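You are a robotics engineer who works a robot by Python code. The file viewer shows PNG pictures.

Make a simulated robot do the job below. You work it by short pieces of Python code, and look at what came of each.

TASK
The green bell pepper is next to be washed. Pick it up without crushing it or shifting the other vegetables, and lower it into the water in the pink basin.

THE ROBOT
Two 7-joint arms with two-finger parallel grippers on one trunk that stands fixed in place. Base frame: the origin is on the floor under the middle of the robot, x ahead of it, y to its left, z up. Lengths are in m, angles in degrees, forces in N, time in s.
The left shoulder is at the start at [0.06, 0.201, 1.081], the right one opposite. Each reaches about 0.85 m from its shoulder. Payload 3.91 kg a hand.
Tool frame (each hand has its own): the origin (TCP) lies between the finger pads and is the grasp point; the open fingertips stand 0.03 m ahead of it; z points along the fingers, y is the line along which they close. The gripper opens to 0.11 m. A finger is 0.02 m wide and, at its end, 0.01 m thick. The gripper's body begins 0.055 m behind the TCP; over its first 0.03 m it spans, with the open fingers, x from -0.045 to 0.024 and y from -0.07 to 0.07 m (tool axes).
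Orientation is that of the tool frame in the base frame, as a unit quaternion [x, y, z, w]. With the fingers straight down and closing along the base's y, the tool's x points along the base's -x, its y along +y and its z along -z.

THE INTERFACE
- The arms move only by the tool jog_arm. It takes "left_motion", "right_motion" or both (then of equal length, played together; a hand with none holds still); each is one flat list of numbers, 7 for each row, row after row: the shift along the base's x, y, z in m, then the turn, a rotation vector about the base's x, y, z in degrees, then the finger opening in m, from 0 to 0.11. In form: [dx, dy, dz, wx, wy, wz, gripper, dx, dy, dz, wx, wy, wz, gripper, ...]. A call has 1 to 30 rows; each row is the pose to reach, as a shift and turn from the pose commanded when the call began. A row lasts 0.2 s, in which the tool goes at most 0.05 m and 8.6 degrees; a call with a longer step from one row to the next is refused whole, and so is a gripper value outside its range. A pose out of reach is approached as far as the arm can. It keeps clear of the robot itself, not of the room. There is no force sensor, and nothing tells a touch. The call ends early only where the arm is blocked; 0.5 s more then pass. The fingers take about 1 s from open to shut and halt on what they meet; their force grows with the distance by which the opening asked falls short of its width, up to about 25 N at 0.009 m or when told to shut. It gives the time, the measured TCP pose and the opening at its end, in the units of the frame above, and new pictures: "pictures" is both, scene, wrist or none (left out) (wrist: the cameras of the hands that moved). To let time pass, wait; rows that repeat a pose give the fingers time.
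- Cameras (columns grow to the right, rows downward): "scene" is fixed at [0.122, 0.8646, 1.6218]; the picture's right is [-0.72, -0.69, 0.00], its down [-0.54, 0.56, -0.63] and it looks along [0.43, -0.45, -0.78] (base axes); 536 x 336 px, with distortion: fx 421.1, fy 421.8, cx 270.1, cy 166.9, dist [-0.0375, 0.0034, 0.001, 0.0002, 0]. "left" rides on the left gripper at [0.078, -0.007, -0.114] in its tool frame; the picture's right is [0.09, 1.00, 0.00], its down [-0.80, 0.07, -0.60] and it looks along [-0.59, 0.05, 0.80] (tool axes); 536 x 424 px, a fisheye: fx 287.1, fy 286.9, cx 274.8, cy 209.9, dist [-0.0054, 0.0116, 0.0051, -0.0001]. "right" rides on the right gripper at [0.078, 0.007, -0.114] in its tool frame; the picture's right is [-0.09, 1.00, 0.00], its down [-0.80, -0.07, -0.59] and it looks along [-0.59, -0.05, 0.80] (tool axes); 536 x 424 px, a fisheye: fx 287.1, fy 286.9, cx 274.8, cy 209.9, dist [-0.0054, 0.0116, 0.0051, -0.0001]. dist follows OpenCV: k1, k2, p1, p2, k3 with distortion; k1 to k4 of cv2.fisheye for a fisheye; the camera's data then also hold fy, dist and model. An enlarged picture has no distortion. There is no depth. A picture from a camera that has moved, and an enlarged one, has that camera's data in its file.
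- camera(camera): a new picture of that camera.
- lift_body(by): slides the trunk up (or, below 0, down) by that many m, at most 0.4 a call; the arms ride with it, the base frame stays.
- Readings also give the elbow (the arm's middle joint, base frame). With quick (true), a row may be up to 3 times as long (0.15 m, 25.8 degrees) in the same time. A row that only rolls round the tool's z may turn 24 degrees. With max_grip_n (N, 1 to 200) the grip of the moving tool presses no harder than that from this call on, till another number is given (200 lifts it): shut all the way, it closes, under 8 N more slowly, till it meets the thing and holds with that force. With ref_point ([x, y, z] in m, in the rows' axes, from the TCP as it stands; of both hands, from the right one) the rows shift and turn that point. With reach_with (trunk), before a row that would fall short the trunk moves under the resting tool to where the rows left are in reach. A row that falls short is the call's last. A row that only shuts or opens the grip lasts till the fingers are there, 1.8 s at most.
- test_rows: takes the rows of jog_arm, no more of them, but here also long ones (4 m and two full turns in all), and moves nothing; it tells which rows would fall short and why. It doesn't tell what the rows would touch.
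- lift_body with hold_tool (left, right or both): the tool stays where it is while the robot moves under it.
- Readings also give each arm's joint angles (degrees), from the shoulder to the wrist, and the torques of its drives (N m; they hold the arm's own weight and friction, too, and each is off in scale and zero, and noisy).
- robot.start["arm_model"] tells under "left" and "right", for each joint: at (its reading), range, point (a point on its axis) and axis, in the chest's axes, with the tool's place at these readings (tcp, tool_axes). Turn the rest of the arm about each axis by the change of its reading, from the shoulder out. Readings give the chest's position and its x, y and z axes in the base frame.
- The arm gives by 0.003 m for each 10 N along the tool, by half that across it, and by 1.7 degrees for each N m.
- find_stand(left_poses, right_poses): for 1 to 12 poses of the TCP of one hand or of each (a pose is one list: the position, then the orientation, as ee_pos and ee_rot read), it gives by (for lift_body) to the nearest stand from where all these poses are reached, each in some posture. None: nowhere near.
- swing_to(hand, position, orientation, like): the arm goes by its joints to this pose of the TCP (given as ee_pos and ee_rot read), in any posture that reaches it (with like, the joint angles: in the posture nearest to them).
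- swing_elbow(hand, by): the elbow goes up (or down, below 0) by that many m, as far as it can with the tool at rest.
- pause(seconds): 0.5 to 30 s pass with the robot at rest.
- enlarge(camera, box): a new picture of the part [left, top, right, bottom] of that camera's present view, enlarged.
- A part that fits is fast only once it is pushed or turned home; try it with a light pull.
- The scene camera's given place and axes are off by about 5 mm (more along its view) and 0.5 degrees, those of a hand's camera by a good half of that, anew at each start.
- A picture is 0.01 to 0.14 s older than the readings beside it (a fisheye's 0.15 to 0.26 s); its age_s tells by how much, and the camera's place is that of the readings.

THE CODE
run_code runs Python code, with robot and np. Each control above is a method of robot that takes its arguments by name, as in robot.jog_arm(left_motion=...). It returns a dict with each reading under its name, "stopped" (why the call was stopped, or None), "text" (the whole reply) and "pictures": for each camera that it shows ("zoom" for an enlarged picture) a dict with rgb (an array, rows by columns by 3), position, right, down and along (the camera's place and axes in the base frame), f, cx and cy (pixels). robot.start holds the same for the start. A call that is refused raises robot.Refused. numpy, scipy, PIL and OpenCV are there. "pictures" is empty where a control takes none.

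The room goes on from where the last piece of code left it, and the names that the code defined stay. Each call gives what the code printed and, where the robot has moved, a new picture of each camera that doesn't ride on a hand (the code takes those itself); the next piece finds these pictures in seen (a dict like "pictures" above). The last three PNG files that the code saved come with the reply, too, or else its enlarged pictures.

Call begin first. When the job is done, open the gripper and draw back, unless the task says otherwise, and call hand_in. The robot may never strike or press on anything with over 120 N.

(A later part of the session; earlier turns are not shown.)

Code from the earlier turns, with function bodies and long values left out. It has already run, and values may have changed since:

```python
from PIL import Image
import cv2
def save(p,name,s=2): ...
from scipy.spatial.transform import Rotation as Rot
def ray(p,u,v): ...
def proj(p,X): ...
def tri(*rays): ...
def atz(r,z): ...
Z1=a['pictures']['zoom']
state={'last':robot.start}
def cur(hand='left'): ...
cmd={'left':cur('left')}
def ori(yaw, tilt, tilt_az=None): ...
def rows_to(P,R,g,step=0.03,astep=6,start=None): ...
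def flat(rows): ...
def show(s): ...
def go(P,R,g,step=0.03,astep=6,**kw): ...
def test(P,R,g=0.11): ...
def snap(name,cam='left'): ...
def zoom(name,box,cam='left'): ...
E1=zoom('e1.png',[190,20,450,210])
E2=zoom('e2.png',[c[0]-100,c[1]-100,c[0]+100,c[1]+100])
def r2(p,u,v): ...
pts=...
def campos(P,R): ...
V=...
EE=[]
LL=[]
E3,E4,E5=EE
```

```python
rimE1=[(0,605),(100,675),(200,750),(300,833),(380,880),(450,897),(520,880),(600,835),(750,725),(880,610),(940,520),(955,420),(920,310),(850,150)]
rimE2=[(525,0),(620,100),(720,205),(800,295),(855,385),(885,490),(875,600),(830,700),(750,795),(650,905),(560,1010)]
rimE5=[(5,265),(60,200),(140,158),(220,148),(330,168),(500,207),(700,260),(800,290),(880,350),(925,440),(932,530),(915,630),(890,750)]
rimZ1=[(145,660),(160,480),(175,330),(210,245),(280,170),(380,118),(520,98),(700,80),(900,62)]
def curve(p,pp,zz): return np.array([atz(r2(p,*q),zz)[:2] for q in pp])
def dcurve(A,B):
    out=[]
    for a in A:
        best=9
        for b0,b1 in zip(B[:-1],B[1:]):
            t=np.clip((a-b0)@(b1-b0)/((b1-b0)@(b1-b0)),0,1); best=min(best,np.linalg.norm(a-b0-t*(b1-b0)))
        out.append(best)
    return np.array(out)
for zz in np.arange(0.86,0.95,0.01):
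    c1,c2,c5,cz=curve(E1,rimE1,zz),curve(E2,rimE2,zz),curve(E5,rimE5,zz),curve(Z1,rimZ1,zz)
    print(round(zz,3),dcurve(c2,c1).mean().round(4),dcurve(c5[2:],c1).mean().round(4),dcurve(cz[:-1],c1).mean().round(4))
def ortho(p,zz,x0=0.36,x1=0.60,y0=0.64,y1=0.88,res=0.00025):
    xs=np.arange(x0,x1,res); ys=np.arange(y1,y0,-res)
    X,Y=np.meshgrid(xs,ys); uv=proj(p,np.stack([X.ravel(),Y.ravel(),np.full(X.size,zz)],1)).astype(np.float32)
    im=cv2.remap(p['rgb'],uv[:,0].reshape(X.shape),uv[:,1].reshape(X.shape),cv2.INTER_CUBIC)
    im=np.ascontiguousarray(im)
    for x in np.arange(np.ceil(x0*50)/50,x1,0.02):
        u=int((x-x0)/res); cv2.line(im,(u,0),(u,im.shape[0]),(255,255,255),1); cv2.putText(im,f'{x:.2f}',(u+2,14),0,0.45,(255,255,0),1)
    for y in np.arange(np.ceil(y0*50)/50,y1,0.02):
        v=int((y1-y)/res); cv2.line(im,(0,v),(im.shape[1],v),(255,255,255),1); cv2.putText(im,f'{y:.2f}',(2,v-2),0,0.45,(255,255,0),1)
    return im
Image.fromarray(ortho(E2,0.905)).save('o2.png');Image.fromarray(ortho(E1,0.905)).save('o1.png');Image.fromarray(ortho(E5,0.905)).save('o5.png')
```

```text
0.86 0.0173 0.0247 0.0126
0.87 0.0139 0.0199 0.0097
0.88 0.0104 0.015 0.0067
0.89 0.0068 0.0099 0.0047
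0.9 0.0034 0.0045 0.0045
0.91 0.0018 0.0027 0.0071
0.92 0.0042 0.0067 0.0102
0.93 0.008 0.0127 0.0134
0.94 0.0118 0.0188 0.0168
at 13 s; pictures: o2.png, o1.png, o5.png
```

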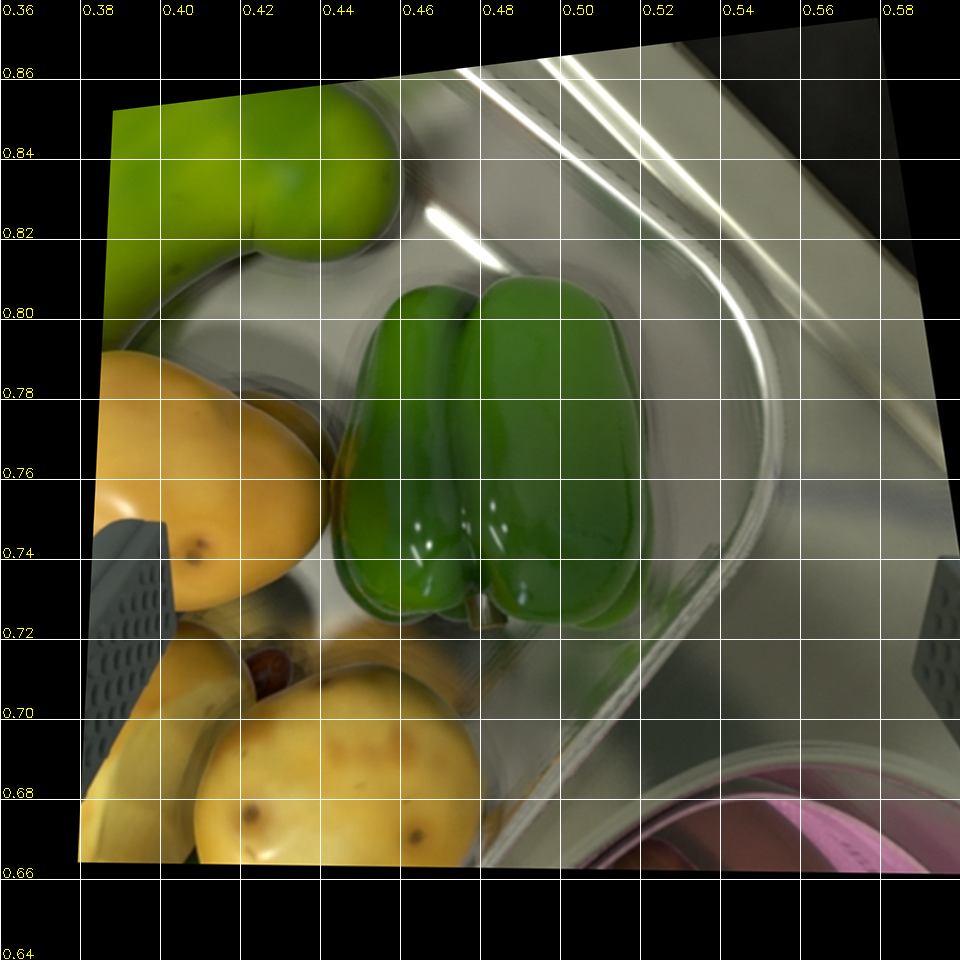

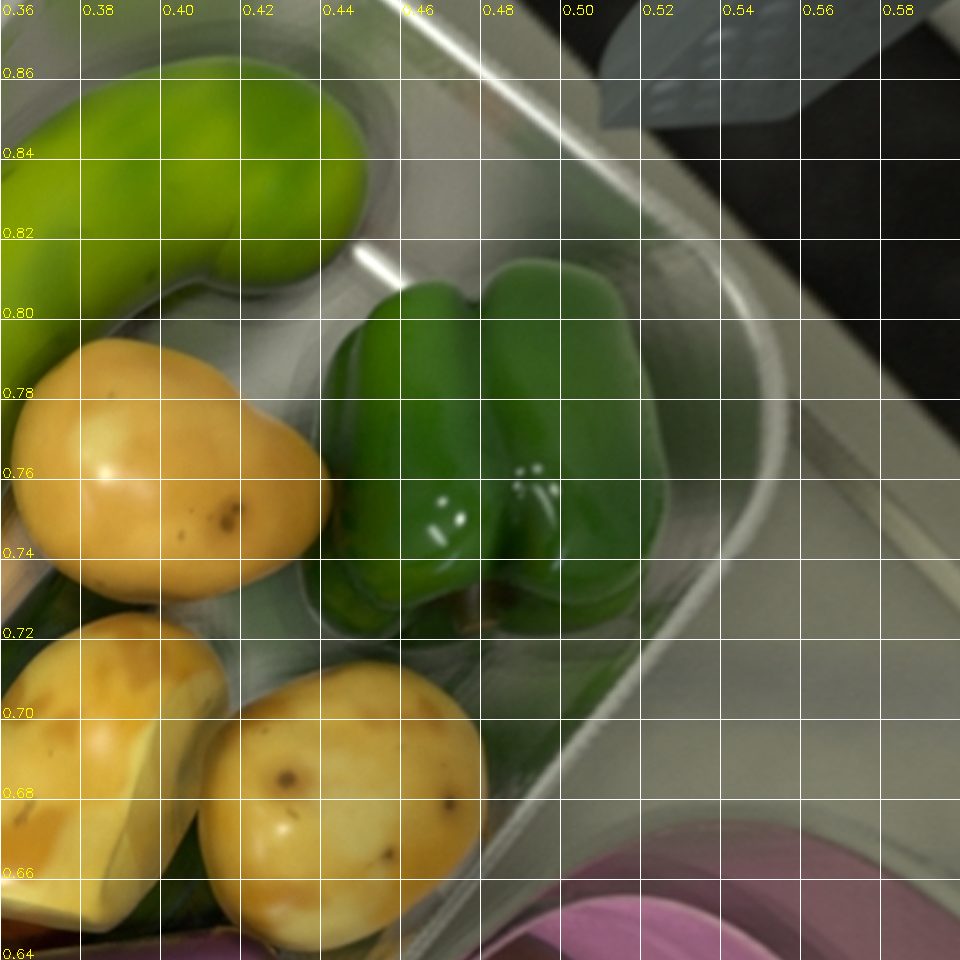

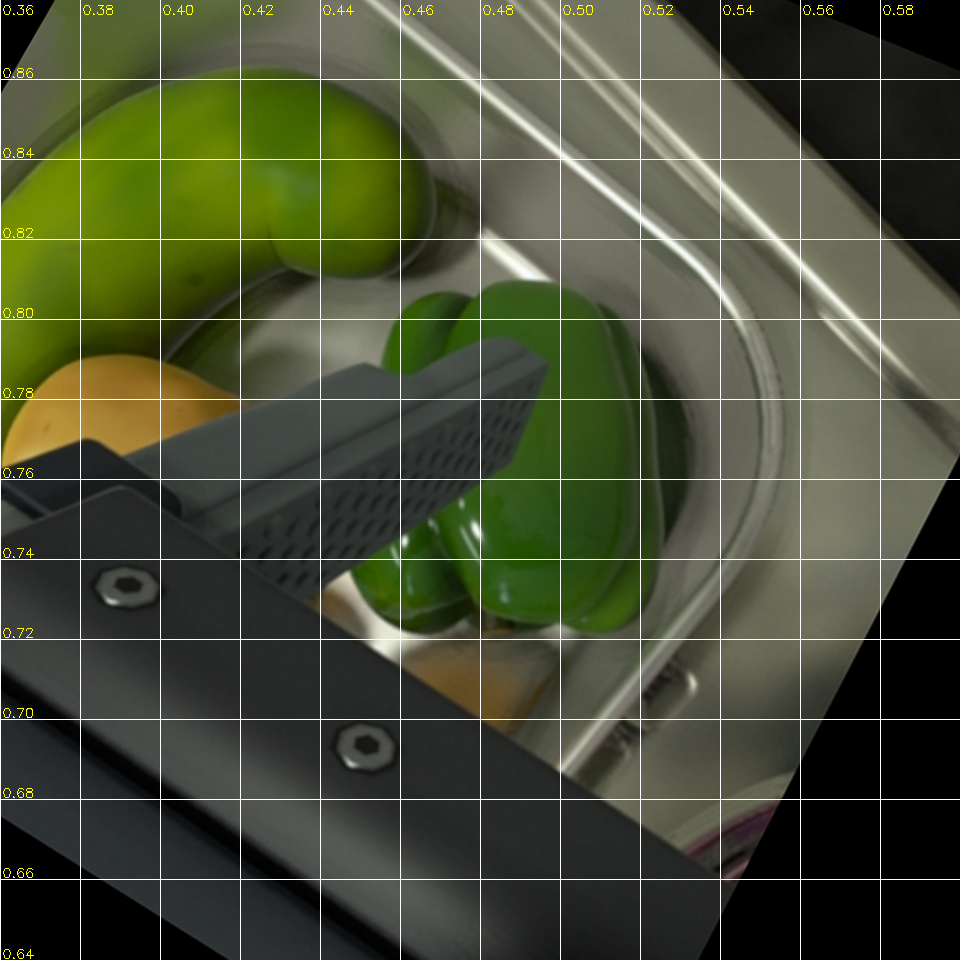

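```python
def toolray(p,u,v):
    # camera pose -> tool frame, for the (non-enlarged) pose of the same stand
    o,d=r2(p,u,v); return o,d
P5,R5=cur()
def intool(p,u,v,x=None,y=None):
    o,d=r2(p,u,v); o=R5.inv().apply(o-P5); d=R5.inv().apply(d)
    t=(x-o[0])/d[0] if x is not None else (y-o[1])/d[1]
    return (o+t*d).round(4)
print('inner face pts',[intool(E5,*q,y=-0.055) for q in [(684,430),(697,530),(585,738),(440,728)]])
print('front outline',[intool(E5,*q,x=0.01) for q in [(684,430),(640,424),(615,438),(565,502),(515,510),(455,585),(338,705),(295,708),(218,785),(138,893)]])
# silhouettes (2x pixel coordinates)
pep={
 'E2':(E2,[(460,328),(500,333),(532,348),(560,329),(600,327),(650,337),(690,367),(712,410),(728,480),(735,560),(734,680),(722,740),(695,778),(650,795),(600,789),(550,783),(490,783),(450,776),(415,784),(370,765),(340,725),(330,670),(330,590),(345,530),(368,450),(395,380),(425,342)]),
 'E1':(E1,[(338,660),(350,625),(380,607),(410,604),(450,608),(510,618),(555,632),(577,660),(591,685),(588,715),(570,735),(585,755),(578,785),(550,815),(480,832),(420,841),(375,834),(345,822),(331,795),(333,755),(335,720),(330,690)]),
 'E5':(E5,[(525,460),(535,425),(560,405),(582,403),(600,375),(645,355),(700,352),(735,362),(790,415),(840,480),(870,540),(879,590),(870,625),(845,642),(812,648),(800,660),(735,675),(715,708),(680,722),(640,716),(610,697),(560,600),(532,500)]),
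 'Z1':(Z1,[(270,385),(278,345),(320,295),(370,240),(420,190),(470,155),(510,146),(548,160),(570,195),(577,238),(610,245),(640,272),(672,300),(686,340),(678,378),(640,430),(575,478),(510,510),(460,542),(415,555),(385,548),(370,525),(345,492),(336,463),(305,447),(280,420)])}
pot1={
 'E2':(E2,[(-200,386),(30,386),(90,402),(150,435),(220,480),(280,525),(318,575),(328,620),(318,665),(280,705),(220,737),(160,755),(120,760),(-200,760)]),
 'E1':(E1,[(392,500),(398,450),(420,400),(460,360),(500,337),(545,331),(590,345),(620,380),(632,425),(622,465),(595,520),(545,565),(510,605),(485,625),(455,630),(425,615),(405,580),(395,540)]),
 'Z1':(Z1,[(577,460),(590,425),(620,395),(660,383),(710,388),(760,408),(800,445),(830,495),(842,550),(835,600),(805,660),(760,720),(640,720),(605,660),(585,600),(578,520)])}
pot2={
 'E2':(E2,[(153,1010),(165,945),(200,895),(260,865),(320,840),(380,832),(430,845),(475,885),(505,940),(513,990),(503,1050),(440,1200),(200,1200),(160,1060)]),
 'E1':(E1,[(86,590),(92,555),(112,523),(150,507),(200,502),(250,511),(285,532),(310,580),(325,630),(320,670),(295,705),(260,728),(215,733),(170,718),(125,675),(95,630)]),
 'Z1':(Z1,[(691,210),(700,160),(730,120),(770,92),(820,83),(880,87),(935,105),(972,135),(988,180),(980,220),(945,270),(900,312),(850,332),(800,326),(740,300),(703,260)])}
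# scene camera offset from the matched landmarks
off=[]
for k,v in pts.items():
    X=tri(r2(E1,*v[0]),r2(E2,*v[1]))[0]; off.append(np.array(v[2])-(proj(Z1,X)[0]*2+.5))
zoff=np.mean(off,0); print('scene off',np.round(off,1))
g=0.0015
GX,GY,GZ=np.meshgrid(np.arange(0.35,0.56,g),np.arange(0.62,0.84,g),np.arange(0.85,0.96,g),indexing='ij')
G=np.stack([GX.ravel(),GY.ravel(),GZ.ravel()],1)
def pin(p,X):
    X=X-p['position']; zc=X@p['along']
    return np.stack([p['f']*(X@p['right'])/zc+p['cx'],p['f']*(X@p['down'])/zc+p['cy']],1)*2+.5
def hull(sil):
    ok=np.ones(len(G),bool)
    for k,(p,poly) in sil.items():
        m=np.zeros((1700,1700),np.uint8); cv2.fillPoly(m,[np.array(poly,np.int32)+300],1)
        uv=pin(p,G)+300+(zoff if k=='Z1' else 0); uv=np.clip(uv.round().astype(int),0,1699)
        ok&=m[uv[:,1],uv[:,0]]>0
    return G[ok]
HP,H1,H2=hull(pep),hull(pot1),hull(pot2)
for H in (HP,H1,H2): print(H.min(0),H.max(0),H.mean(0))
import matplotlib; matplotlib.use('Agg'); import matplotlib.pyplot as plt
fig,ax=plt.subplots(2,3,figsize=(15,10))
for a,yy in zip(ax.ravel(),[0.735,0.75,0.765,0.775,0.785,0.795]):
    for H,c in ((HP,'g'),(H1,'orange'),(H2,'y')):
        s=H[abs(H[:,1]-yy)<g/2+1e-6]; a.plot(s[:,0],s[:,2],'.',c=c,ms=3)
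    a.set_title(str(yy)); a.set_aspect('equal'); a.grid(); a.set_xlim(0.40,0.54); a.set_ylim(0.85,0.96)
plt.tight_layout(); plt.savefig('h.png',dpi=75)
```

```text
inner face pts [array([ 0.0101, -0.055 ,  0.025 ]), array([-0.0083, -0.055 ,  0.0249]), array([-0.0091, -0.055 , -0.026 ]), array([ 0.0144, -0.055 , -0.0496])]
front outline [array([ 0.01  , -0.0551,  0.0252]), array([ 0.01  , -0.0623,  0.0261]), array([ 0.01  , -0.0642,  0.0204]), array([ 0.01  , -0.0639, -0.0001]), array([ 0.01  , -0.0692, -0.0032]), array([ 0.01  , -0.0684, -0.0212]), array([ 0.01  , -0.0694, -0.0429]), array([ 0.01  , -0.073 , -0.0437]), array([ 0.01  , -0.0733, -0.0542]), array([ 0.01  , -0.0716, -0.0658])]
scene off [[-34.   -4.9]
 [-33.3  -4.4]
 [-30.9  -3.7]
 [-32.5  -2.4]]
[0.443  0.7235 0.85  ] [0.527  0.8105 0.9595] [0.48592633 0.76464946 0.89365188]
[0.3605 0.7295 0.85  ] [0.4415 0.794  0.9595] [0.39953298 0.75978781 0.90073107]
[0.41  0.638 0.85 ] [0.488  0.713  0.9595] [0.44660299 0.67634797 0.89876629]
Traceback (most recent call last):
  File "code11", line 46, in <module>
    import matplotlib; matplotlib.use('Agg'); import matplotlib.pyplot as plt
    ^^^^^^^^^^^^^^^^^
ModuleNotFoundError: No module named 'matplotlib'
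at 13 s; pictures: none, as the robot has not moved
```

```python
def slices(axis,vals,a0,a1,b0,b1,extra=[],res=0.0004,ncol=3):
    oth=[i for i in range(3) if i!=axis]; ims=[]
    for vv in vals:
        im=np.full((int((b1-b0)/res),int((a1-a0)/res),3),255,np.uint8)
        for H,c in [(HP,(0,160,0)),(H1,(255,140,0)),(H2,(200,200,0))]+extra:
            s=H[abs(H[:,axis]-vv)<g/2+1e-6]
            for q in s: cv2.circle(im,(int((q[oth[0]]-a0)/res),int((b1-q[oth[1]])/res)),2,c,-1)
        for x in np.arange(np.ceil(a0*50)/50,a1,0.02):
            u=int((x-a0)/res); cv2.line(im,(u,0),(u,im.shape[0]),(90,90,90),1); cv2.putText(im,f'{x:.2f}',(u+2,im.shape[0]-4),0,0.4,(0,0,255),1)
        for y in np.arange(np.ceil(b0*50)/50,b1,0.02):
            v=int((b1-y)/res); cv2.line(im,(0,v),(im.shape[1],v),(90,90,90),1); cv2.putText(im,f'{y:.2f}',(2,v-2),0,0.4,(0,0,255),1)
        cv2.putText(im,f'{vv}',(60,25),0,0.7,(255,0,0),2); cv2.rectangle(im,(0,0),(im.shape[1]-1,im.shape[0]-1),(0,0,0),2); ims.append(im)
    return np.vstack([np.hstack(ims[i:i+ncol]) for i in range(0,len(ims),ncol)])
Image.fromarray(slices(1,[0.735,0.75,0.765,0.775,0.785,0.795],0.40,0.54,0.85,0.96)).save('h.png')
Image.fromarray(slices(2,[0.88,0.89,0.9,0.91,0.92,0.93],0.40,0.54,0.69,0.82)).save('h2.png')
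for y,t,az in [(0.78,15,60),(0.78,18,60),(0.78,20,60),(0.78,22,70),(0.78,25,90),(0.78,28,90),(0.78,32,90)]:
    print(y,t,az, robot.find_stand(left_poses=[[0.482,y,0.905,*map(float,ori(90,t,az).as_quat())]])['text'][:200])
```

```text
0.78 15 60 by: None
0.78 18 60 by: None
0.78 20 60 by: None
0.78 22 70 by: None
0.78 25 90 by: None
0.78 28 90 by: None
0.78 32 90 by: None
at 13 s; pictures: scene, h.png, h2.png
```

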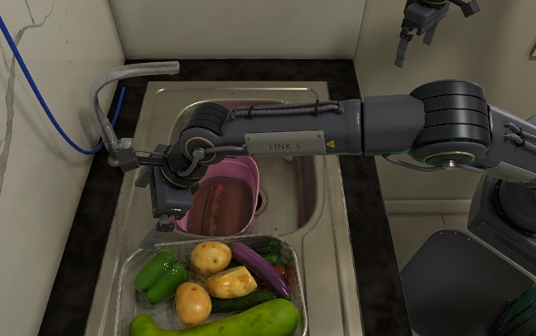

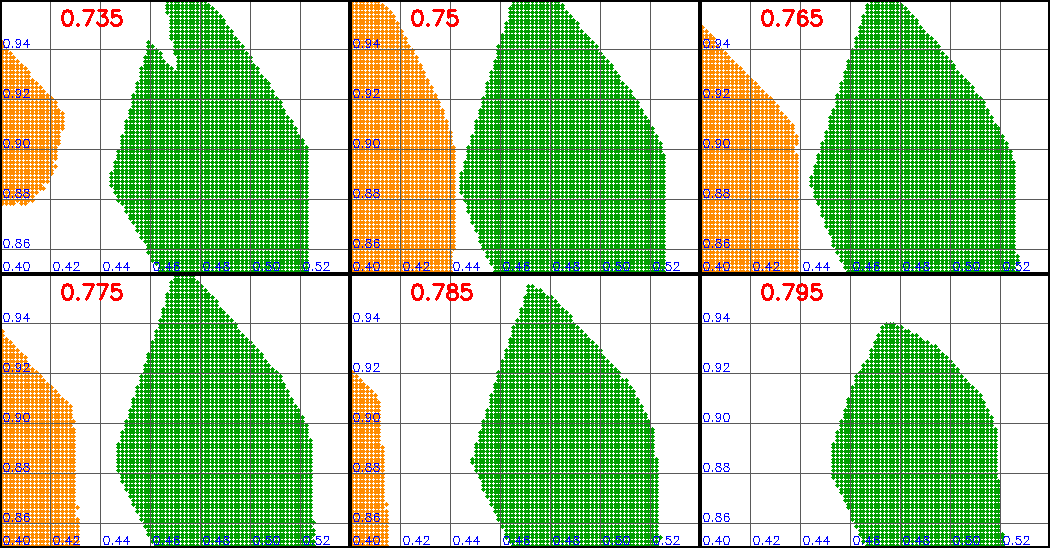

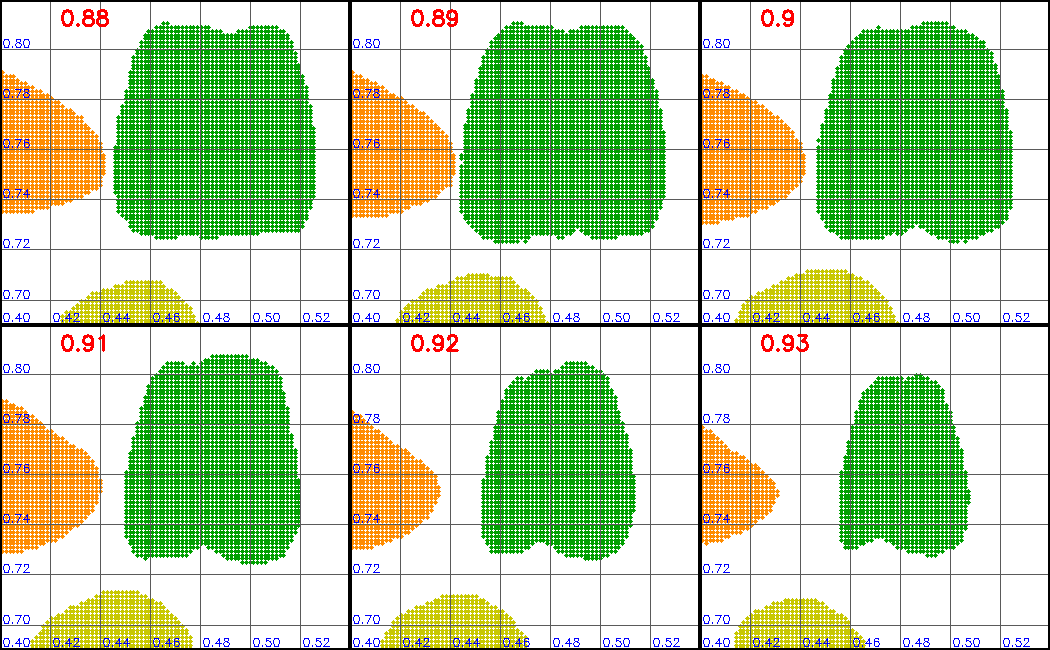

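```python
def test1(P,R,gr=0.11):
    p0,R0_=cmd['left']; row=[*(np.array(P)-p0),*(R*R0_.inv()).as_rotvec(degrees=True),gr]
    return robot.test_rows(left_motion=flat([row]))['text']
for y,t,az in [(0.78,20,55),(0.78,25,55),(0.78,30,55),(0.78,35,55),(0.78,30,75),(0.78,35,75),(0.78,32,90),(0.78,36,90),(0.78,40,90),(0.78,45,90)]:
    P=np.array([0.482,y,0.905]);R=ori(90,t,az); W=P-0.205*R.apply([0,0,1])
    print(y,t,az,np.linalg.norm(W-[0.0607,0.201,1.081]).round(4),test1(P,R)[:400])
```

```text
0.78 20 55 0.6462 every row is in reach
0.78 25 55 0.6295 every row is in reach
0.78 30 55 0.6136 every row is in reach
0.78 35 55 0.5985 every row is in reach
0.78 30 75 0.6215 every row is in reach
0.78 35 75 0.6078 every row is in reach
0.78 32 90 0.6315 every row is in reach
0.78 36 90 0.6228 every row is in reach
0.78 40 90 0.6147 every row is in reach
0.78 45 90 0.6057 every row is in reach
at 13 s; pictures: scene
```

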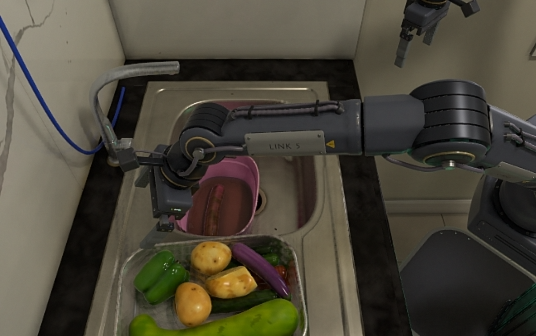

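```python
from scipy.spatial import cKDTree
def surf(H):
    t=cKDTree(H); n=np.array([len(a) for a in t.query_ball_point(H,g*1.1)]); return H[n<7]
HPc=HP[(HP[:,2]<0.932)&(HP[:,2]>0.862)]
# round the hull's top with a superellipse
m=(np.abs((HPc[:,0]-0.4845)/0.0425)**2.6+np.abs((HPc[:,2]-0.894)/0.038)**2.6)<1; HPc=HPc[m]
H1c=H1[(H1[:,2]<0.94)&(H1[:,2]>0.865)]; H2c=H2[(H2[:,2]<0.94)&(H2[:,2]>0.865)]
SP,S1,S2=surf(HPc),surf(H1c),surf(H2c)
rim=curve(E2,rimE2,0.908); rr=np.concatenate([np.linspace(a,b,12) for a,b in zip(rim[:-1],rim[1:])])
tn=np.gradient(cv2.GaussianBlur(rr,(1,21),0),axis=0); nn=np.stack([tn[:,1],-tn[:,0]],1); nn/=np.linalg.norm(nn,axis=1)[:,None]
nn*=np.sign(((np.array([0.45,0.76])-rr)*nn).sum(1))[:,None]
WALL=np.concatenate([np.c_[rr+nn*(0.003+(0.91-zz)*0.33),np.full(len(rr),zz)] for zz in np.arange(0.865,0.912,0.003)])
u=np.random.default_rng(0).normal(size=(600,3));u/=np.linalg.norm(u,axis=1)[:,None]
GOURD=np.r_[u*0.024+[0.439,0.838,0.886],u*0.027+[0.41,0.84,0.888]]
def boxes(w):
    h=w/2;B=[]
    for s in (1,-1):
        for (t,z0,z1) in ((0.01,0,0.03),(0.015,-0.043,0.0),(0.019,-0.056,-0.043)):
            B.append((np.array([-0.01,min(s*h,s*(h+t)),z0]),np.array([0.01,max(s*h,s*(h+t)),z1])))
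    B.append((np.array([-0.045,-0.072,-0.1]),np.array([0.024,0.072,-0.055])))
    return B
def clr(S,P,R,w):
    T=(S-P)@R.as_matrix(); best=9
    for lo,hi in boxes(w):
        d=np.maximum(lo-T,T-hi); dd=np.linalg.norm(np.maximum(d,0),axis=1)+np.minimum(d.max(1),0); best=min(best,dd.min())
    return best
def contact(P,R):
    T=(SP-P)@R.as_matrix(); m=(abs(T[:,0])<0.01)&(T[:,2]<0.028)
    T=T[m];Sx=SP[m]; a=T[:,1].min();b=T[:,1].max()
    return a,b,Sx[T[:,1]<a+0.0007].mean(0),Sx[T[:,1]>b-0.0007].mean(0)
SH=np.array([0.0607,0.201,1.081])
res=[]
for yaw in (75,80,85,90):
  for tilt,az in ((22,55),(24,55),(24,70),(27,70),(27,80),(30,80),(30,90),(33,90),(36,100)):
    R=ori(yaw,tilt,az)
    for y in (0.768,0.772,0.776,0.78,0.784):
      for zt in (0.905,0.91):
        P=np.array([0.484,y,zt]); a,b,ca,cb=contact(P,R); P=P+R.apply([0,(a+b)/2,0]); w=b-a+0.004
        dW=np.linalg.norm(P-0.205*R.apply([0,0,1])-SH)
        if dW>0.644: continue
        res.append((yaw,tilt,az,P.round(4),round(w,4),round(dW,3),[round(clr(S,P,R,w)*1000,1) for S in (S1,S2,WALL,GOURD,SP)],ca.round(3),cb.round(3)))
ok=[r_ for r_ in res if r_[6][0]>=1.5]
ok.sort(key=lambda r_:r_[7][1]+r_[8][1])
print(len(res),len(ok))
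for r_ in ok[:40]: print(*r_[:6],[float(v) for v in r_[6]],*r_[7:])
```

```text
344 56
75 36 100 [0.4912 0.7666 0.9031] 0.0839 0.635 [1.7, -3.3, -7.5, 14.6, 1.8] [0.45  0.777 0.898] [0.526 0.757 0.882]
75 36 100 [0.4922 0.7665 0.9079] 0.0833 0.636 [4.8, -0.4, -7.0, 16.4, 1.9] [0.451 0.777 0.901] [0.526 0.76  0.882]
75 33 90 [0.4895 0.7668 0.9092] 0.0839 0.625 [1.5, -0.8, -3.7, 13.3, 1.9] [0.45  0.783 0.89 ] [0.526 0.758 0.889]
75 36 100 [0.4916 0.7706 0.903 ] 0.0829 0.638 [4.1, -0.1, -6.7, 11.1, 1.7] [0.451 0.78  0.899] [0.526 0.762 0.882]
75 30 90 [0.4895 0.7707 0.9043] 0.0839 0.634 [2.3, 2.9, -3.9, 9.1, 1.9] [0.45  0.785 0.889] [0.526 0.758 0.889]
75 33 90 [0.4896 0.7707 0.9042] 0.0837 0.628 [2.0, -0.2, -4.1, 8.4, 1.9] [0.45  0.786 0.889] [0.526 0.758 0.889]
75 24 70 [0.4867 0.7713 0.9101] 0.0857 0.633 [1.8, 9.4, -2.0, 8.8, 1.9] [0.45  0.787 0.886] [0.526 0.758 0.895]
75 27 80 [0.4881 0.771  0.9098] 0.0847 0.631 [3.1, 6.9, -2.4, 8.9, 1.8] [0.45  0.786 0.888] [0.526 0.759 0.894]
75 30 80 [0.4881 0.7709 0.9098] 0.0846 0.623 [2.8, 3.8, -2.3, 7.9, 2.0] [0.45  0.787 0.888] [0.526 0.758 0.895]
75 36 100 [0.4926 0.7704 0.9078] 0.0821 0.639 [7.4, 2.6, -5.9, 12.9, 1.8] [0.452 0.78  0.902] [0.526 0.765 0.882]
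80 36 100 [0.4914 0.7712 0.9085] 0.0816 0.639 [3.5, -0.6, -3.8, 14.7, 1.8] [0.451 0.777 0.899] [0.526 0.768 0.884]
80 36 100 [0.4909 0.7752 0.9036] 0.0815 0.641 [3.2, -0.3, -4.7, 9.2, 1.9] [0.451 0.778 0.9  ] [0.526 0.768 0.884]
75 36 100 [0.4921 0.7745 0.9029] 0.0821 0.642 [7.2, 3.1, -5.9, 7.4, 1.9] [0.452 0.782 0.9  ] [0.526 0.766 0.881]
75 30 90 [0.4898 0.7707 0.9092] 0.0833 0.634 [4.7, 5.4, -2.7, 9.9, 1.9] [0.451 0.788 0.89 ] [0.526 0.761 0.889]
75 33 90 [0.49   0.7707 0.9091] 0.0828 0.628 [4.6, 2.4, -2.8, 10.0, 1.9] [0.451 0.788 0.891] [0.526 0.762 0.888]
75 30 90 [0.4899 0.7746 0.9042] 0.0829 0.637 [5.6, 6.3, -3.7, 5.9, 1.9] [0.451 0.789 0.89 ] [0.526 0.762 0.888]
75 33 90 [0.4901 0.7746 0.9041] 0.0826 0.631 [5.2, 3.1, -3.5, 5.2, 1.9] [0.451 0.788 0.89 ] [0.526 0.763 0.888]
75 36 100 [0.4932 0.7743 0.9076] 0.0814 0.642 [10.0, 5.7, -5.1, 9.8, 1.9] [0.454 0.783 0.903] [0.526 0.768 0.882]
75 27 80 [0.4886 0.7748 0.9098] 0.0834 0.634 [4.6, 10.3, -2.2, 5.8, 1.7] [0.451 0.789 0.888] [0.526 0.763 0.893]
80 33 90 [0.4894 0.7752 0.9095] 0.0809 0.631 [3.7, 2.8, -2.6, 8.2, 1.8] [0.45  0.786 0.89 ] [0.526 0.766 0.893]
85 36 100 [0.4899 0.7758 0.9091] 0.0792 0.641 [2.2, -1.5, -2.8, 13.0, 1.5] [0.451 0.776 0.901] [0.524 0.776 0.885]
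75 30 80 [0.4885 0.7748 0.9098] 0.0831 0.626 [3.0, 7.1, -2.2, 5.1, 1.6] [0.451 0.789 0.889] [0.526 0.764 0.892]
80 27 80 [0.4873 0.7754 0.91  ] 0.0827 0.634 [2.2, 7.9, -1.4, 7.8, 2.0] [0.45  0.786 0.887] [0.526 0.767 0.892]
80 30 80 [0.4867 0.7755 0.91  ] 0.0815 0.625 [1.7, 4.6, -1.1, 7.1, 0.8] [0.45  0.787 0.887] [0.524 0.766 0.897]
80 30 90 [0.4893 0.7752 0.9095] 0.0811 0.637 [3.8, 5.9, -2.2, 8.5, 1.4] [0.45  0.786 0.89 ] [0.526 0.767 0.892]
80 36 100 [0.4916 0.7751 0.9084] 0.0799 0.642 [6.1, 2.5, -3.4, 11.0, 1.9] [0.452 0.779 0.902] [0.525 0.774 0.882]
75 30 90 [0.4903 0.7745 0.9092] 0.0823 0.638 [8.0, 8.7, -2.6, 6.9, 1.9] [0.451 0.789 0.89 ] [0.526 0.765 0.889]
75 30 90 [0.4904 0.7785 0.9041] 0.0821 0.641 [4.2, 9.6, -4.3, 2.2, 1.9] [0.451 0.79  0.89 ] [0.526 0.765 0.89 ]
75 33 90 [0.4904 0.7746 0.9091] 0.082 0.631 [7.8, 5.7, -2.8, 6.3, 1.9] [0.451 0.79  0.89 ] [0.526 0.765 0.889]
75 33 90 [0.4905 0.7785 0.9041] 0.0818 0.634 [3.7, 6.3, -4.8, 2.8, 1.9] [0.451 0.791 0.891] [0.526 0.765 0.89 ]
80 27 80 [0.4875 0.7794 0.91  ] 0.0803 0.637 [3.0, 11.4, -2.4, 5.0, 2.0] [0.45  0.788 0.888] [0.524 0.769 0.897]
75 27 80 [0.4891 0.7787 0.9098] 0.0824 0.637 [2.9, 13.7, -2.4, 2.0, 1.8] [0.451 0.791 0.89 ] [0.526 0.767 0.892]
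75 30 90 [0.4909 0.7784 0.9091] 0.081 0.641 [8.4, 12.0, -3.5, 3.6, 1.8] [0.452 0.792 0.891] [0.526 0.766 0.892]
85 36 100 [0.4894 0.7798 0.9042] 0.0789 0.643 [2.6, -1.0, -4.5, 7.7, 1.7] [0.452 0.776 0.902] [0.523 0.782 0.879]
75 30 90 [0.491  0.7824 0.9041] 0.0808 0.644 [2.2, 13.0, -4.8, -0.4, 1.9] [0.452 0.792 0.891] [0.526 0.767 0.892]
75 33 90 [0.491  0.7784 0.909 ] 0.0806 0.634 [7.5, 8.9, -3.6, 3.2, 1.9] [0.452 0.792 0.891] [0.526 0.767 0.892]
75 33 90 [0.4911 0.7824 0.904 ] 0.0805 0.637 [1.7, 9.5, -4.9, 0.6, 1.9] [0.452 0.793 0.892] [0.526 0.766 0.893]
80 30 90 [0.4886 0.7793 0.9046] 0.0794 0.64 [4.6, 6.9, -3.2, 4.8, 0.4] [0.45  0.787 0.889] [0.524 0.772 0.888]
80 33 90 [0.4887 0.7793 0.9046] 0.0792 0.633 [3.9, 3.4, -3.4, 4.2, 0.5] [0.45  0.787 0.89 ] [0.524 0.772 0.889]
85 30 90 [0.4879 0.7797 0.9098] 0.0782 0.64 [3.1, 5.8, -2.1, 7.4, 1.1] [0.45  0.786 0.89 ] [0.524 0.774 0.895]
at 13 s; pictures: none, as the robot has not moved
```

```python
RG=ori(83,27,78); PG=np.array([0.486,0.778,0.912])
a,b,ca,cb=contact(PG,RG); print(a,b,ca,cb); PG=PG+RG.apply([0,(a+b)/2,0]); WG=0.082
print(PG,[round(clr(S,PG,RG,WG)*1000,1) for S in (S1,S2,WALL,GOURD,SP)],np.linalg.norm(PG-0.205*RG.apply([0,0,1])-SH))
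ZG=RG.apply([0,0,1])
go(PG-0.09*ZG,RG,WG,step=0.015,astep=4)
s=robot.pause(seconds=1); state['last']=s; show(s)
def overlay(p,name,P,R,w,extra=()):
    im=np.array(Image.fromarray(p['rgb']).resize((p['rgb'].shape[1]*2,p['rgb'].shape[0]*2),Image.LANCZOS))
    for s_ in (1,-1):
        for zz,col in ((0.03,(255,0,0)),(0.0,(0,255,255))):
            q=np.array([[-.01,s_*w/2,zz],[.01,s_*w/2,zz],[.01,s_*(w/2+.01),zz],[-.01,s_*(w/2+.01),zz]])
            cv2.polylines(im,[(proj(p,P+R.apply(q))*2+.5).round().astype(np.int32)],True,col,1)
    for X in extra: cv2.circle(im,tuple(int(v) for v in (proj(p,X)[0]*2+.5).round()),5,(255,0,255),1)
    Image.fromarray(im).save(name)
LM=[tri(r2(E1,*v[0]),r2(E2,*v[1]))[0] for v in pts.values()]
L6=snap('l.png')
E6=zoom('e6.png',[160,70,400,270]); P6,R6=cur()
overlay(E6,'e6.png',PG,RG,WG,LM)
overlay(E6,'e6b.png',P6,R6,s['left_width'],LM)
```

```text
-0.038657376050045975 0.038137041342734476 [0.449  0.7838 0.8875] [0.524     0.7720625 0.8955625]
[0.48574229 0.77803412 0.91198971] [np.float64(1.5), np.float64(8.8), np.float64(-1.0), np.float64(7.2), np.float64(2.6)] 0.6332206040328995
t 14.5 stopped None pos [0.4743, 0.7375, 0.9922] rot [0.728, 0.645, 0.188, -0.137] w 0.0824
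 q [45.7, 44.4, 3.3, 45.2, -35.9, 55.8, -130.8] tq [-5.92, -29.79, 0.61, -6.2, -0.34, -0.31, 0.02] elbow [0.2225, 0.4433, 1.2491] chest [0.0022, 0.001, 1.0808]
 err 0.003 0.23
t 15.5 stopped None pos [0.474, 0.7372, 0.9923] rot [0.729, 0.644, 0.188, -0.137] w 0.0824
 q [45.7, 44.3, 3.3, 45.4, -36.0, 55.7, -130.9] tq [-5.64, -28.89, 1.08, -6.57, -0.29, -0.26, 0.02] elbow [0.2225, 0.4433, 1.2491] chest [0.0022, 0.001, 1.0808]
at 15 s; pictures: scene, l.png, e6.png, e6b.png
```

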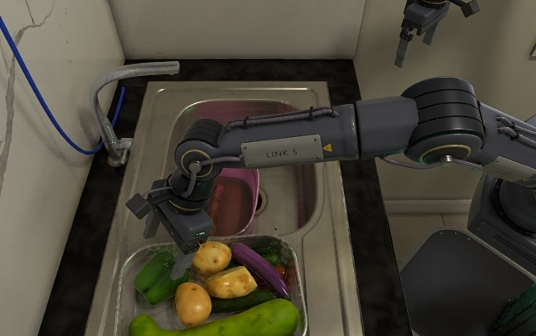

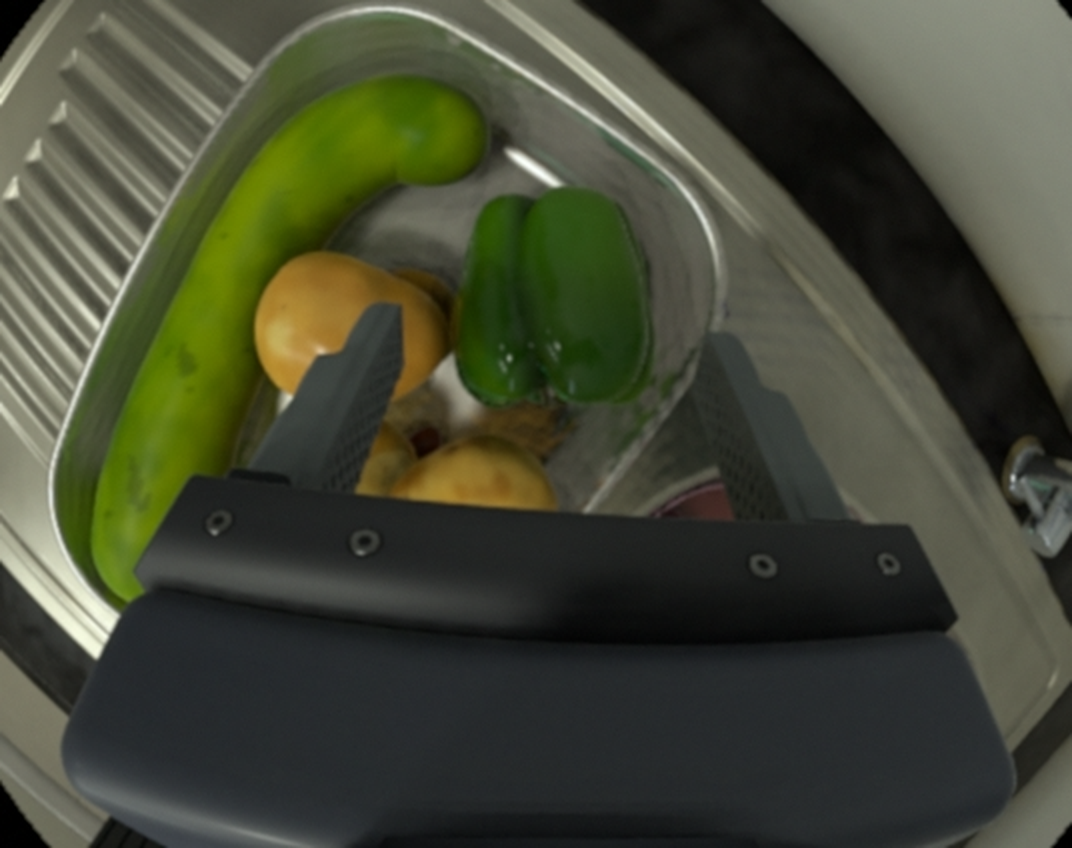

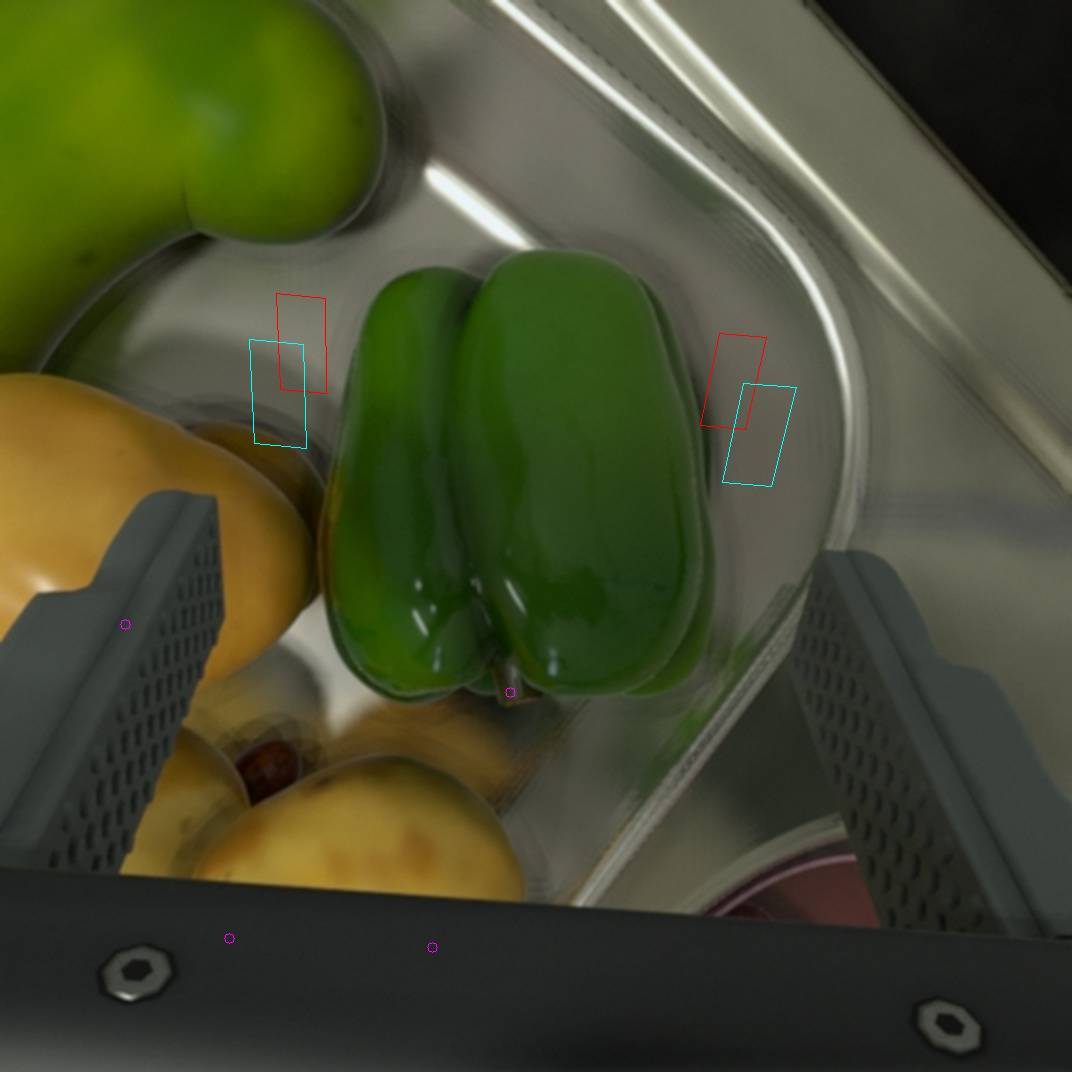

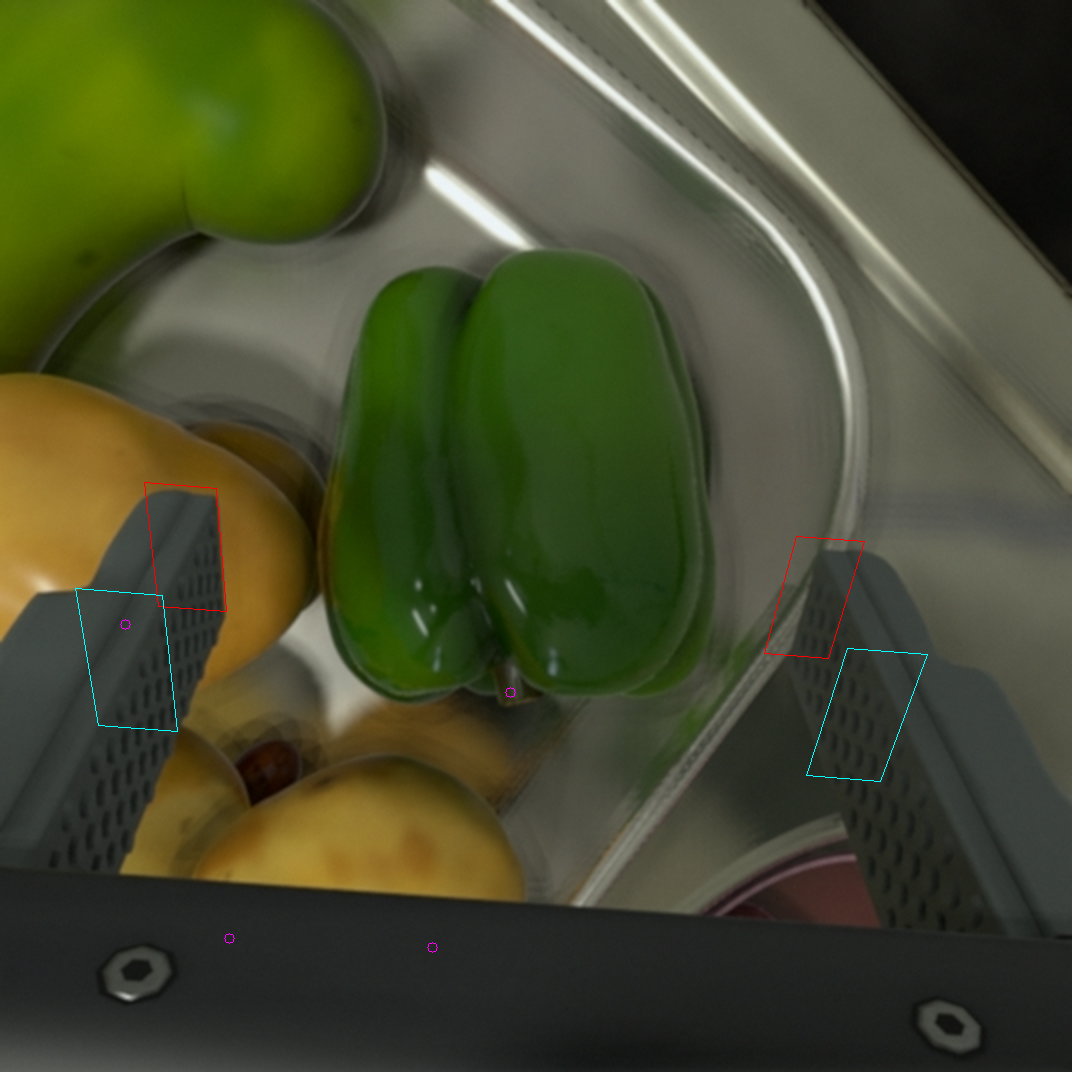

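```python
def nudge(dp,gr,n=3,w=(0,0,0),**kw):
    rows=[[*(np.array(dp)*k/n),*(np.array(w)*k/n),gr] for k in range(1,n+1)]
    s=robot.jog_arm(left_motion=flat(rows),**kw); 
    if s['stopped']: print(s['text'])
    cmd['left']=(cmd['left'][0]+dp,Rot.from_rotvec(w,degrees=True)*cmd['left'][1])
    s=robot.pause(seconds=0.5); state['last']=s; show(s); return s
def toward(P,gr,n=5,**kw):
    s=nudge(np.array(P)-cur()[0],gr,n,**kw); print(' left to go (tool axes, mm)',(cur()[1].inv().apply(P-cur()[0])*1000).round(1)); return s
def look(name='e.png',box=(160,70,400,270),ov=True):
    E=zoom(name,box)
    return E
toward(PG-0.05*ZG,WG,6)
E7=look('e7.png',(150,80,410,290)); overlay(E7,'e7.png',PG,RG,WG,LM)
```

```text
t 17.7 stopped None pos [0.4813, 0.7574, 0.957] rot [0.729, 0.644, 0.188, -0.137] w 0.0824
 q [47.3, 51.2, 3.7, 38.1, -35.3, 55.1, -132.9] tq [-5.95, -30.72, 0.64, -6.49, -0.26, -0.3, 0.05] elbow [0.2396, 0.4558, 1.2132] chest [0.0022, 0.0011, 1.0808]
 left to go (tool axes, mm) [-1.6 -0.1 -0.3]
at 18 s; pictures: scene, e7.png
```

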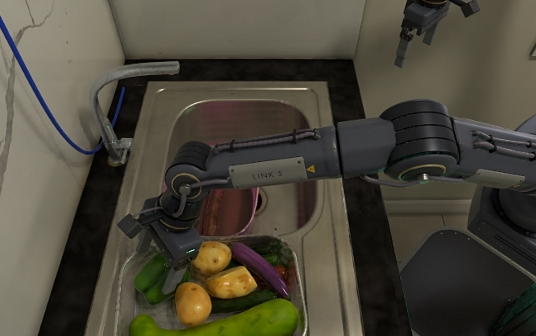

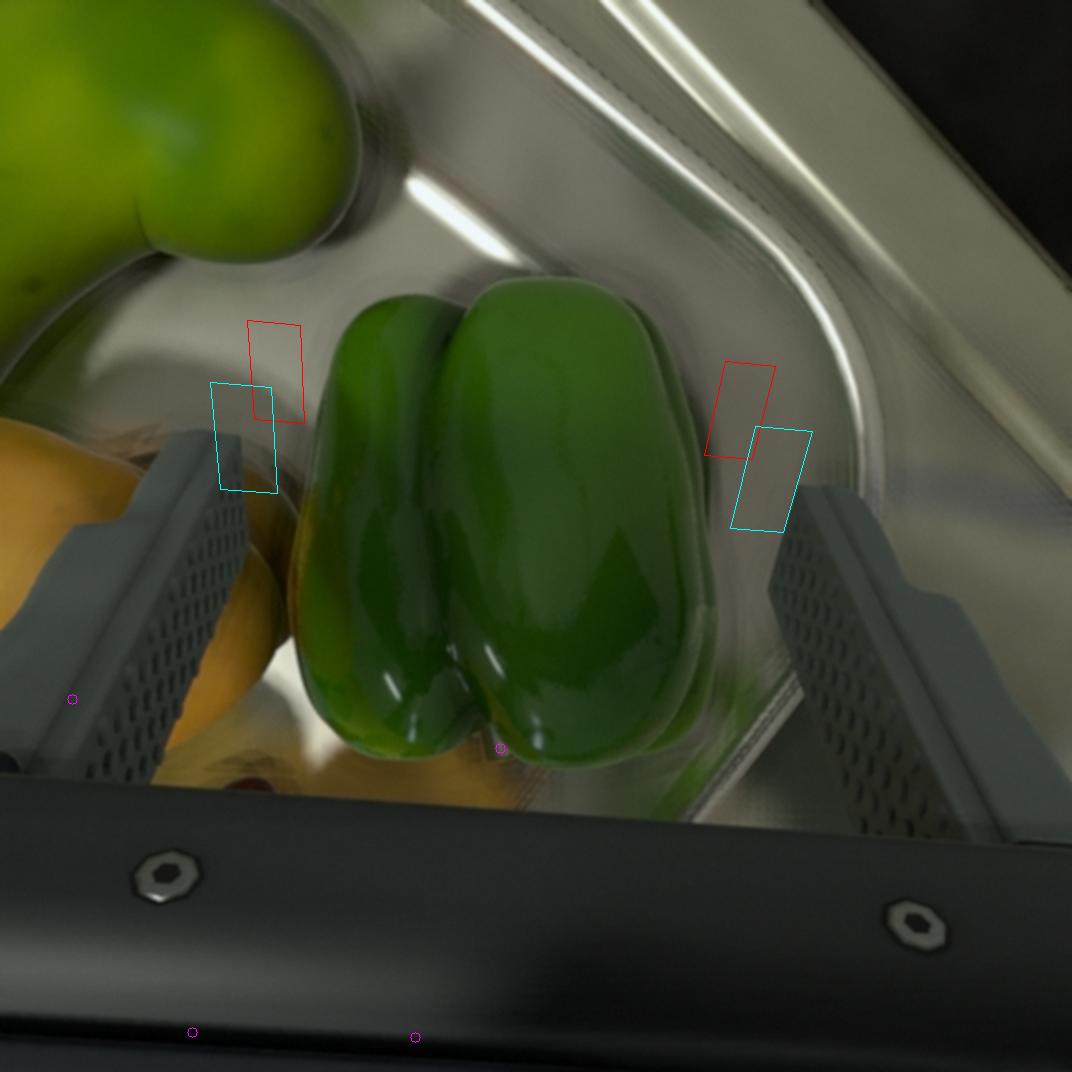

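```python
XG=RG.apply([1,0,0]);YG=RG.apply([0,1,0])
toward(PG-0.025*ZG+0.001*XG,WG,8)
E8=look('e8.png',(150,80,410,290)); overlay(E8,'e8.png',PG,RG,WG,LM)
ZS=zoom('zs.png',[115,230,225,320],'scene')
```

```text
t 20.2 stopped None pos [0.4843, 0.7665, 0.9352] rot [0.729, 0.644, 0.188, -0.137] w 0.0824
 q [48.1, 55.0, 3.9, 34.1, -35.0, 54.8, -133.9] tq [-6.09, -30.83, 0.5, -6.48, -0.26, -0.26, 0.04] elbow [0.2459, 0.4612, 1.1937] chest [0.0022, 0.0011, 1.0808]
 left to go (tool axes, mm) [ 0.9 -1.   0.9]
at 20 s; pictures: scene, e8.png, zs.png
```

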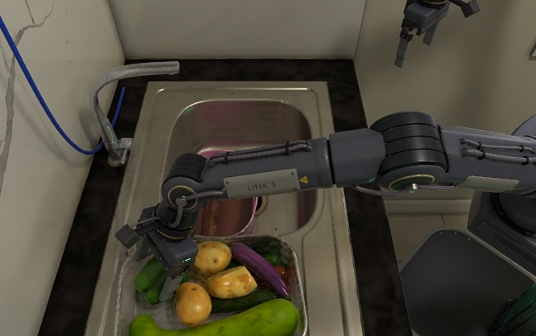

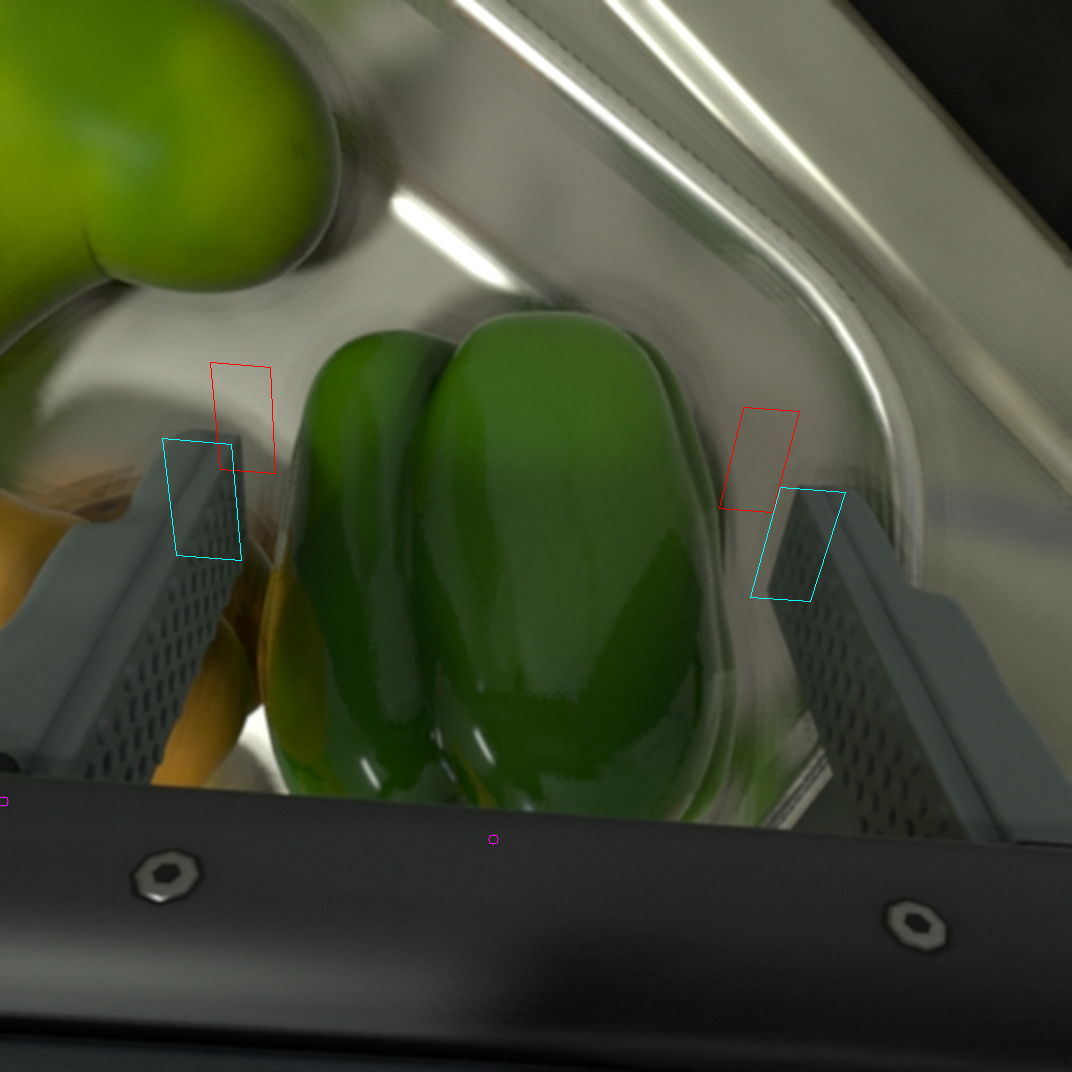

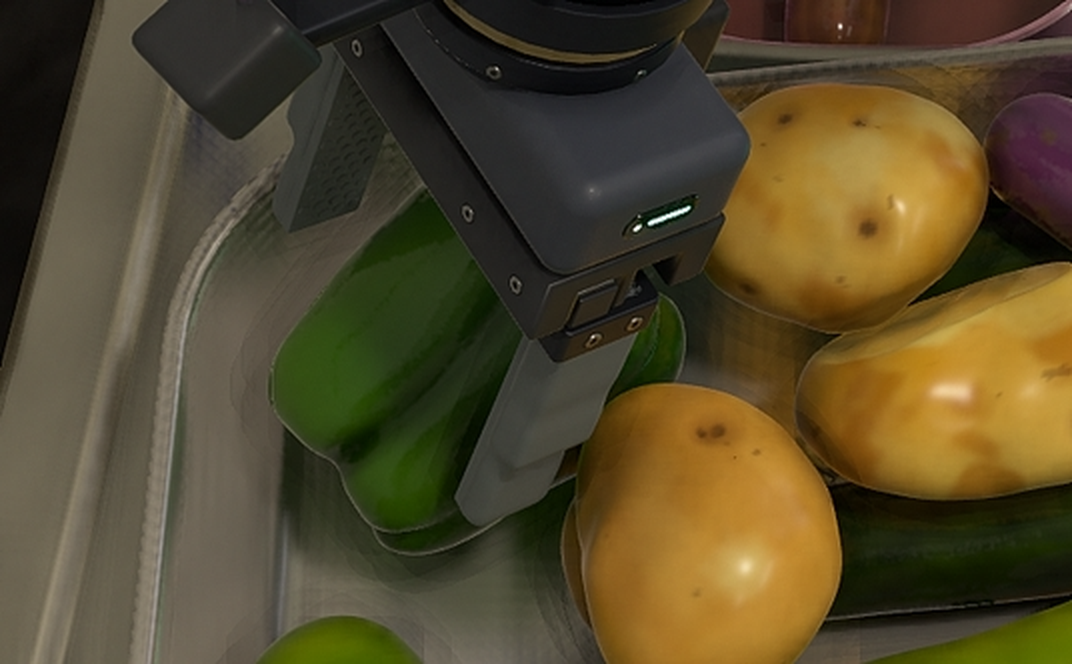

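```python
toward(PG-0.011*ZG+0.0005*XG,WG,6)
E9=look('e9.png',(150,80,410,290))
ZS=zoom('zs.png',[115,230,225,320],'scene')
def diff(A,B,name):
    a=A['rgb'].astype(float);b=B['rgb'].astype(float)
    d=np.clip(128+3*(a-b).mean(2),0,255).astype(np.uint8); Image.fromarray(d).resize((d.shape[1]*2,d.shape[0]*2)).save(name)
diff(ZS,Z1,'d.png')
```

```text
t 22.8 stopped None pos [0.4848, 0.7734, 0.9229] rot [0.729, 0.644, 0.188, -0.137] w 0.0824
 q [48.8, 57.7, 4.1, 30.8, -34.7, 54.9, -135.1] tq [-6.15, -31.29, 0.52, -6.6, -0.25, -0.28, 0.01] elbow [0.2483, 0.4652, 1.176] chest [0.0023, 0.0011, 1.0808]
 left to go (tool axes, mm) [-0.2 -0.1  0.9]
at 23 s; pictures: scene, e9.png, zs.png, d.png
```

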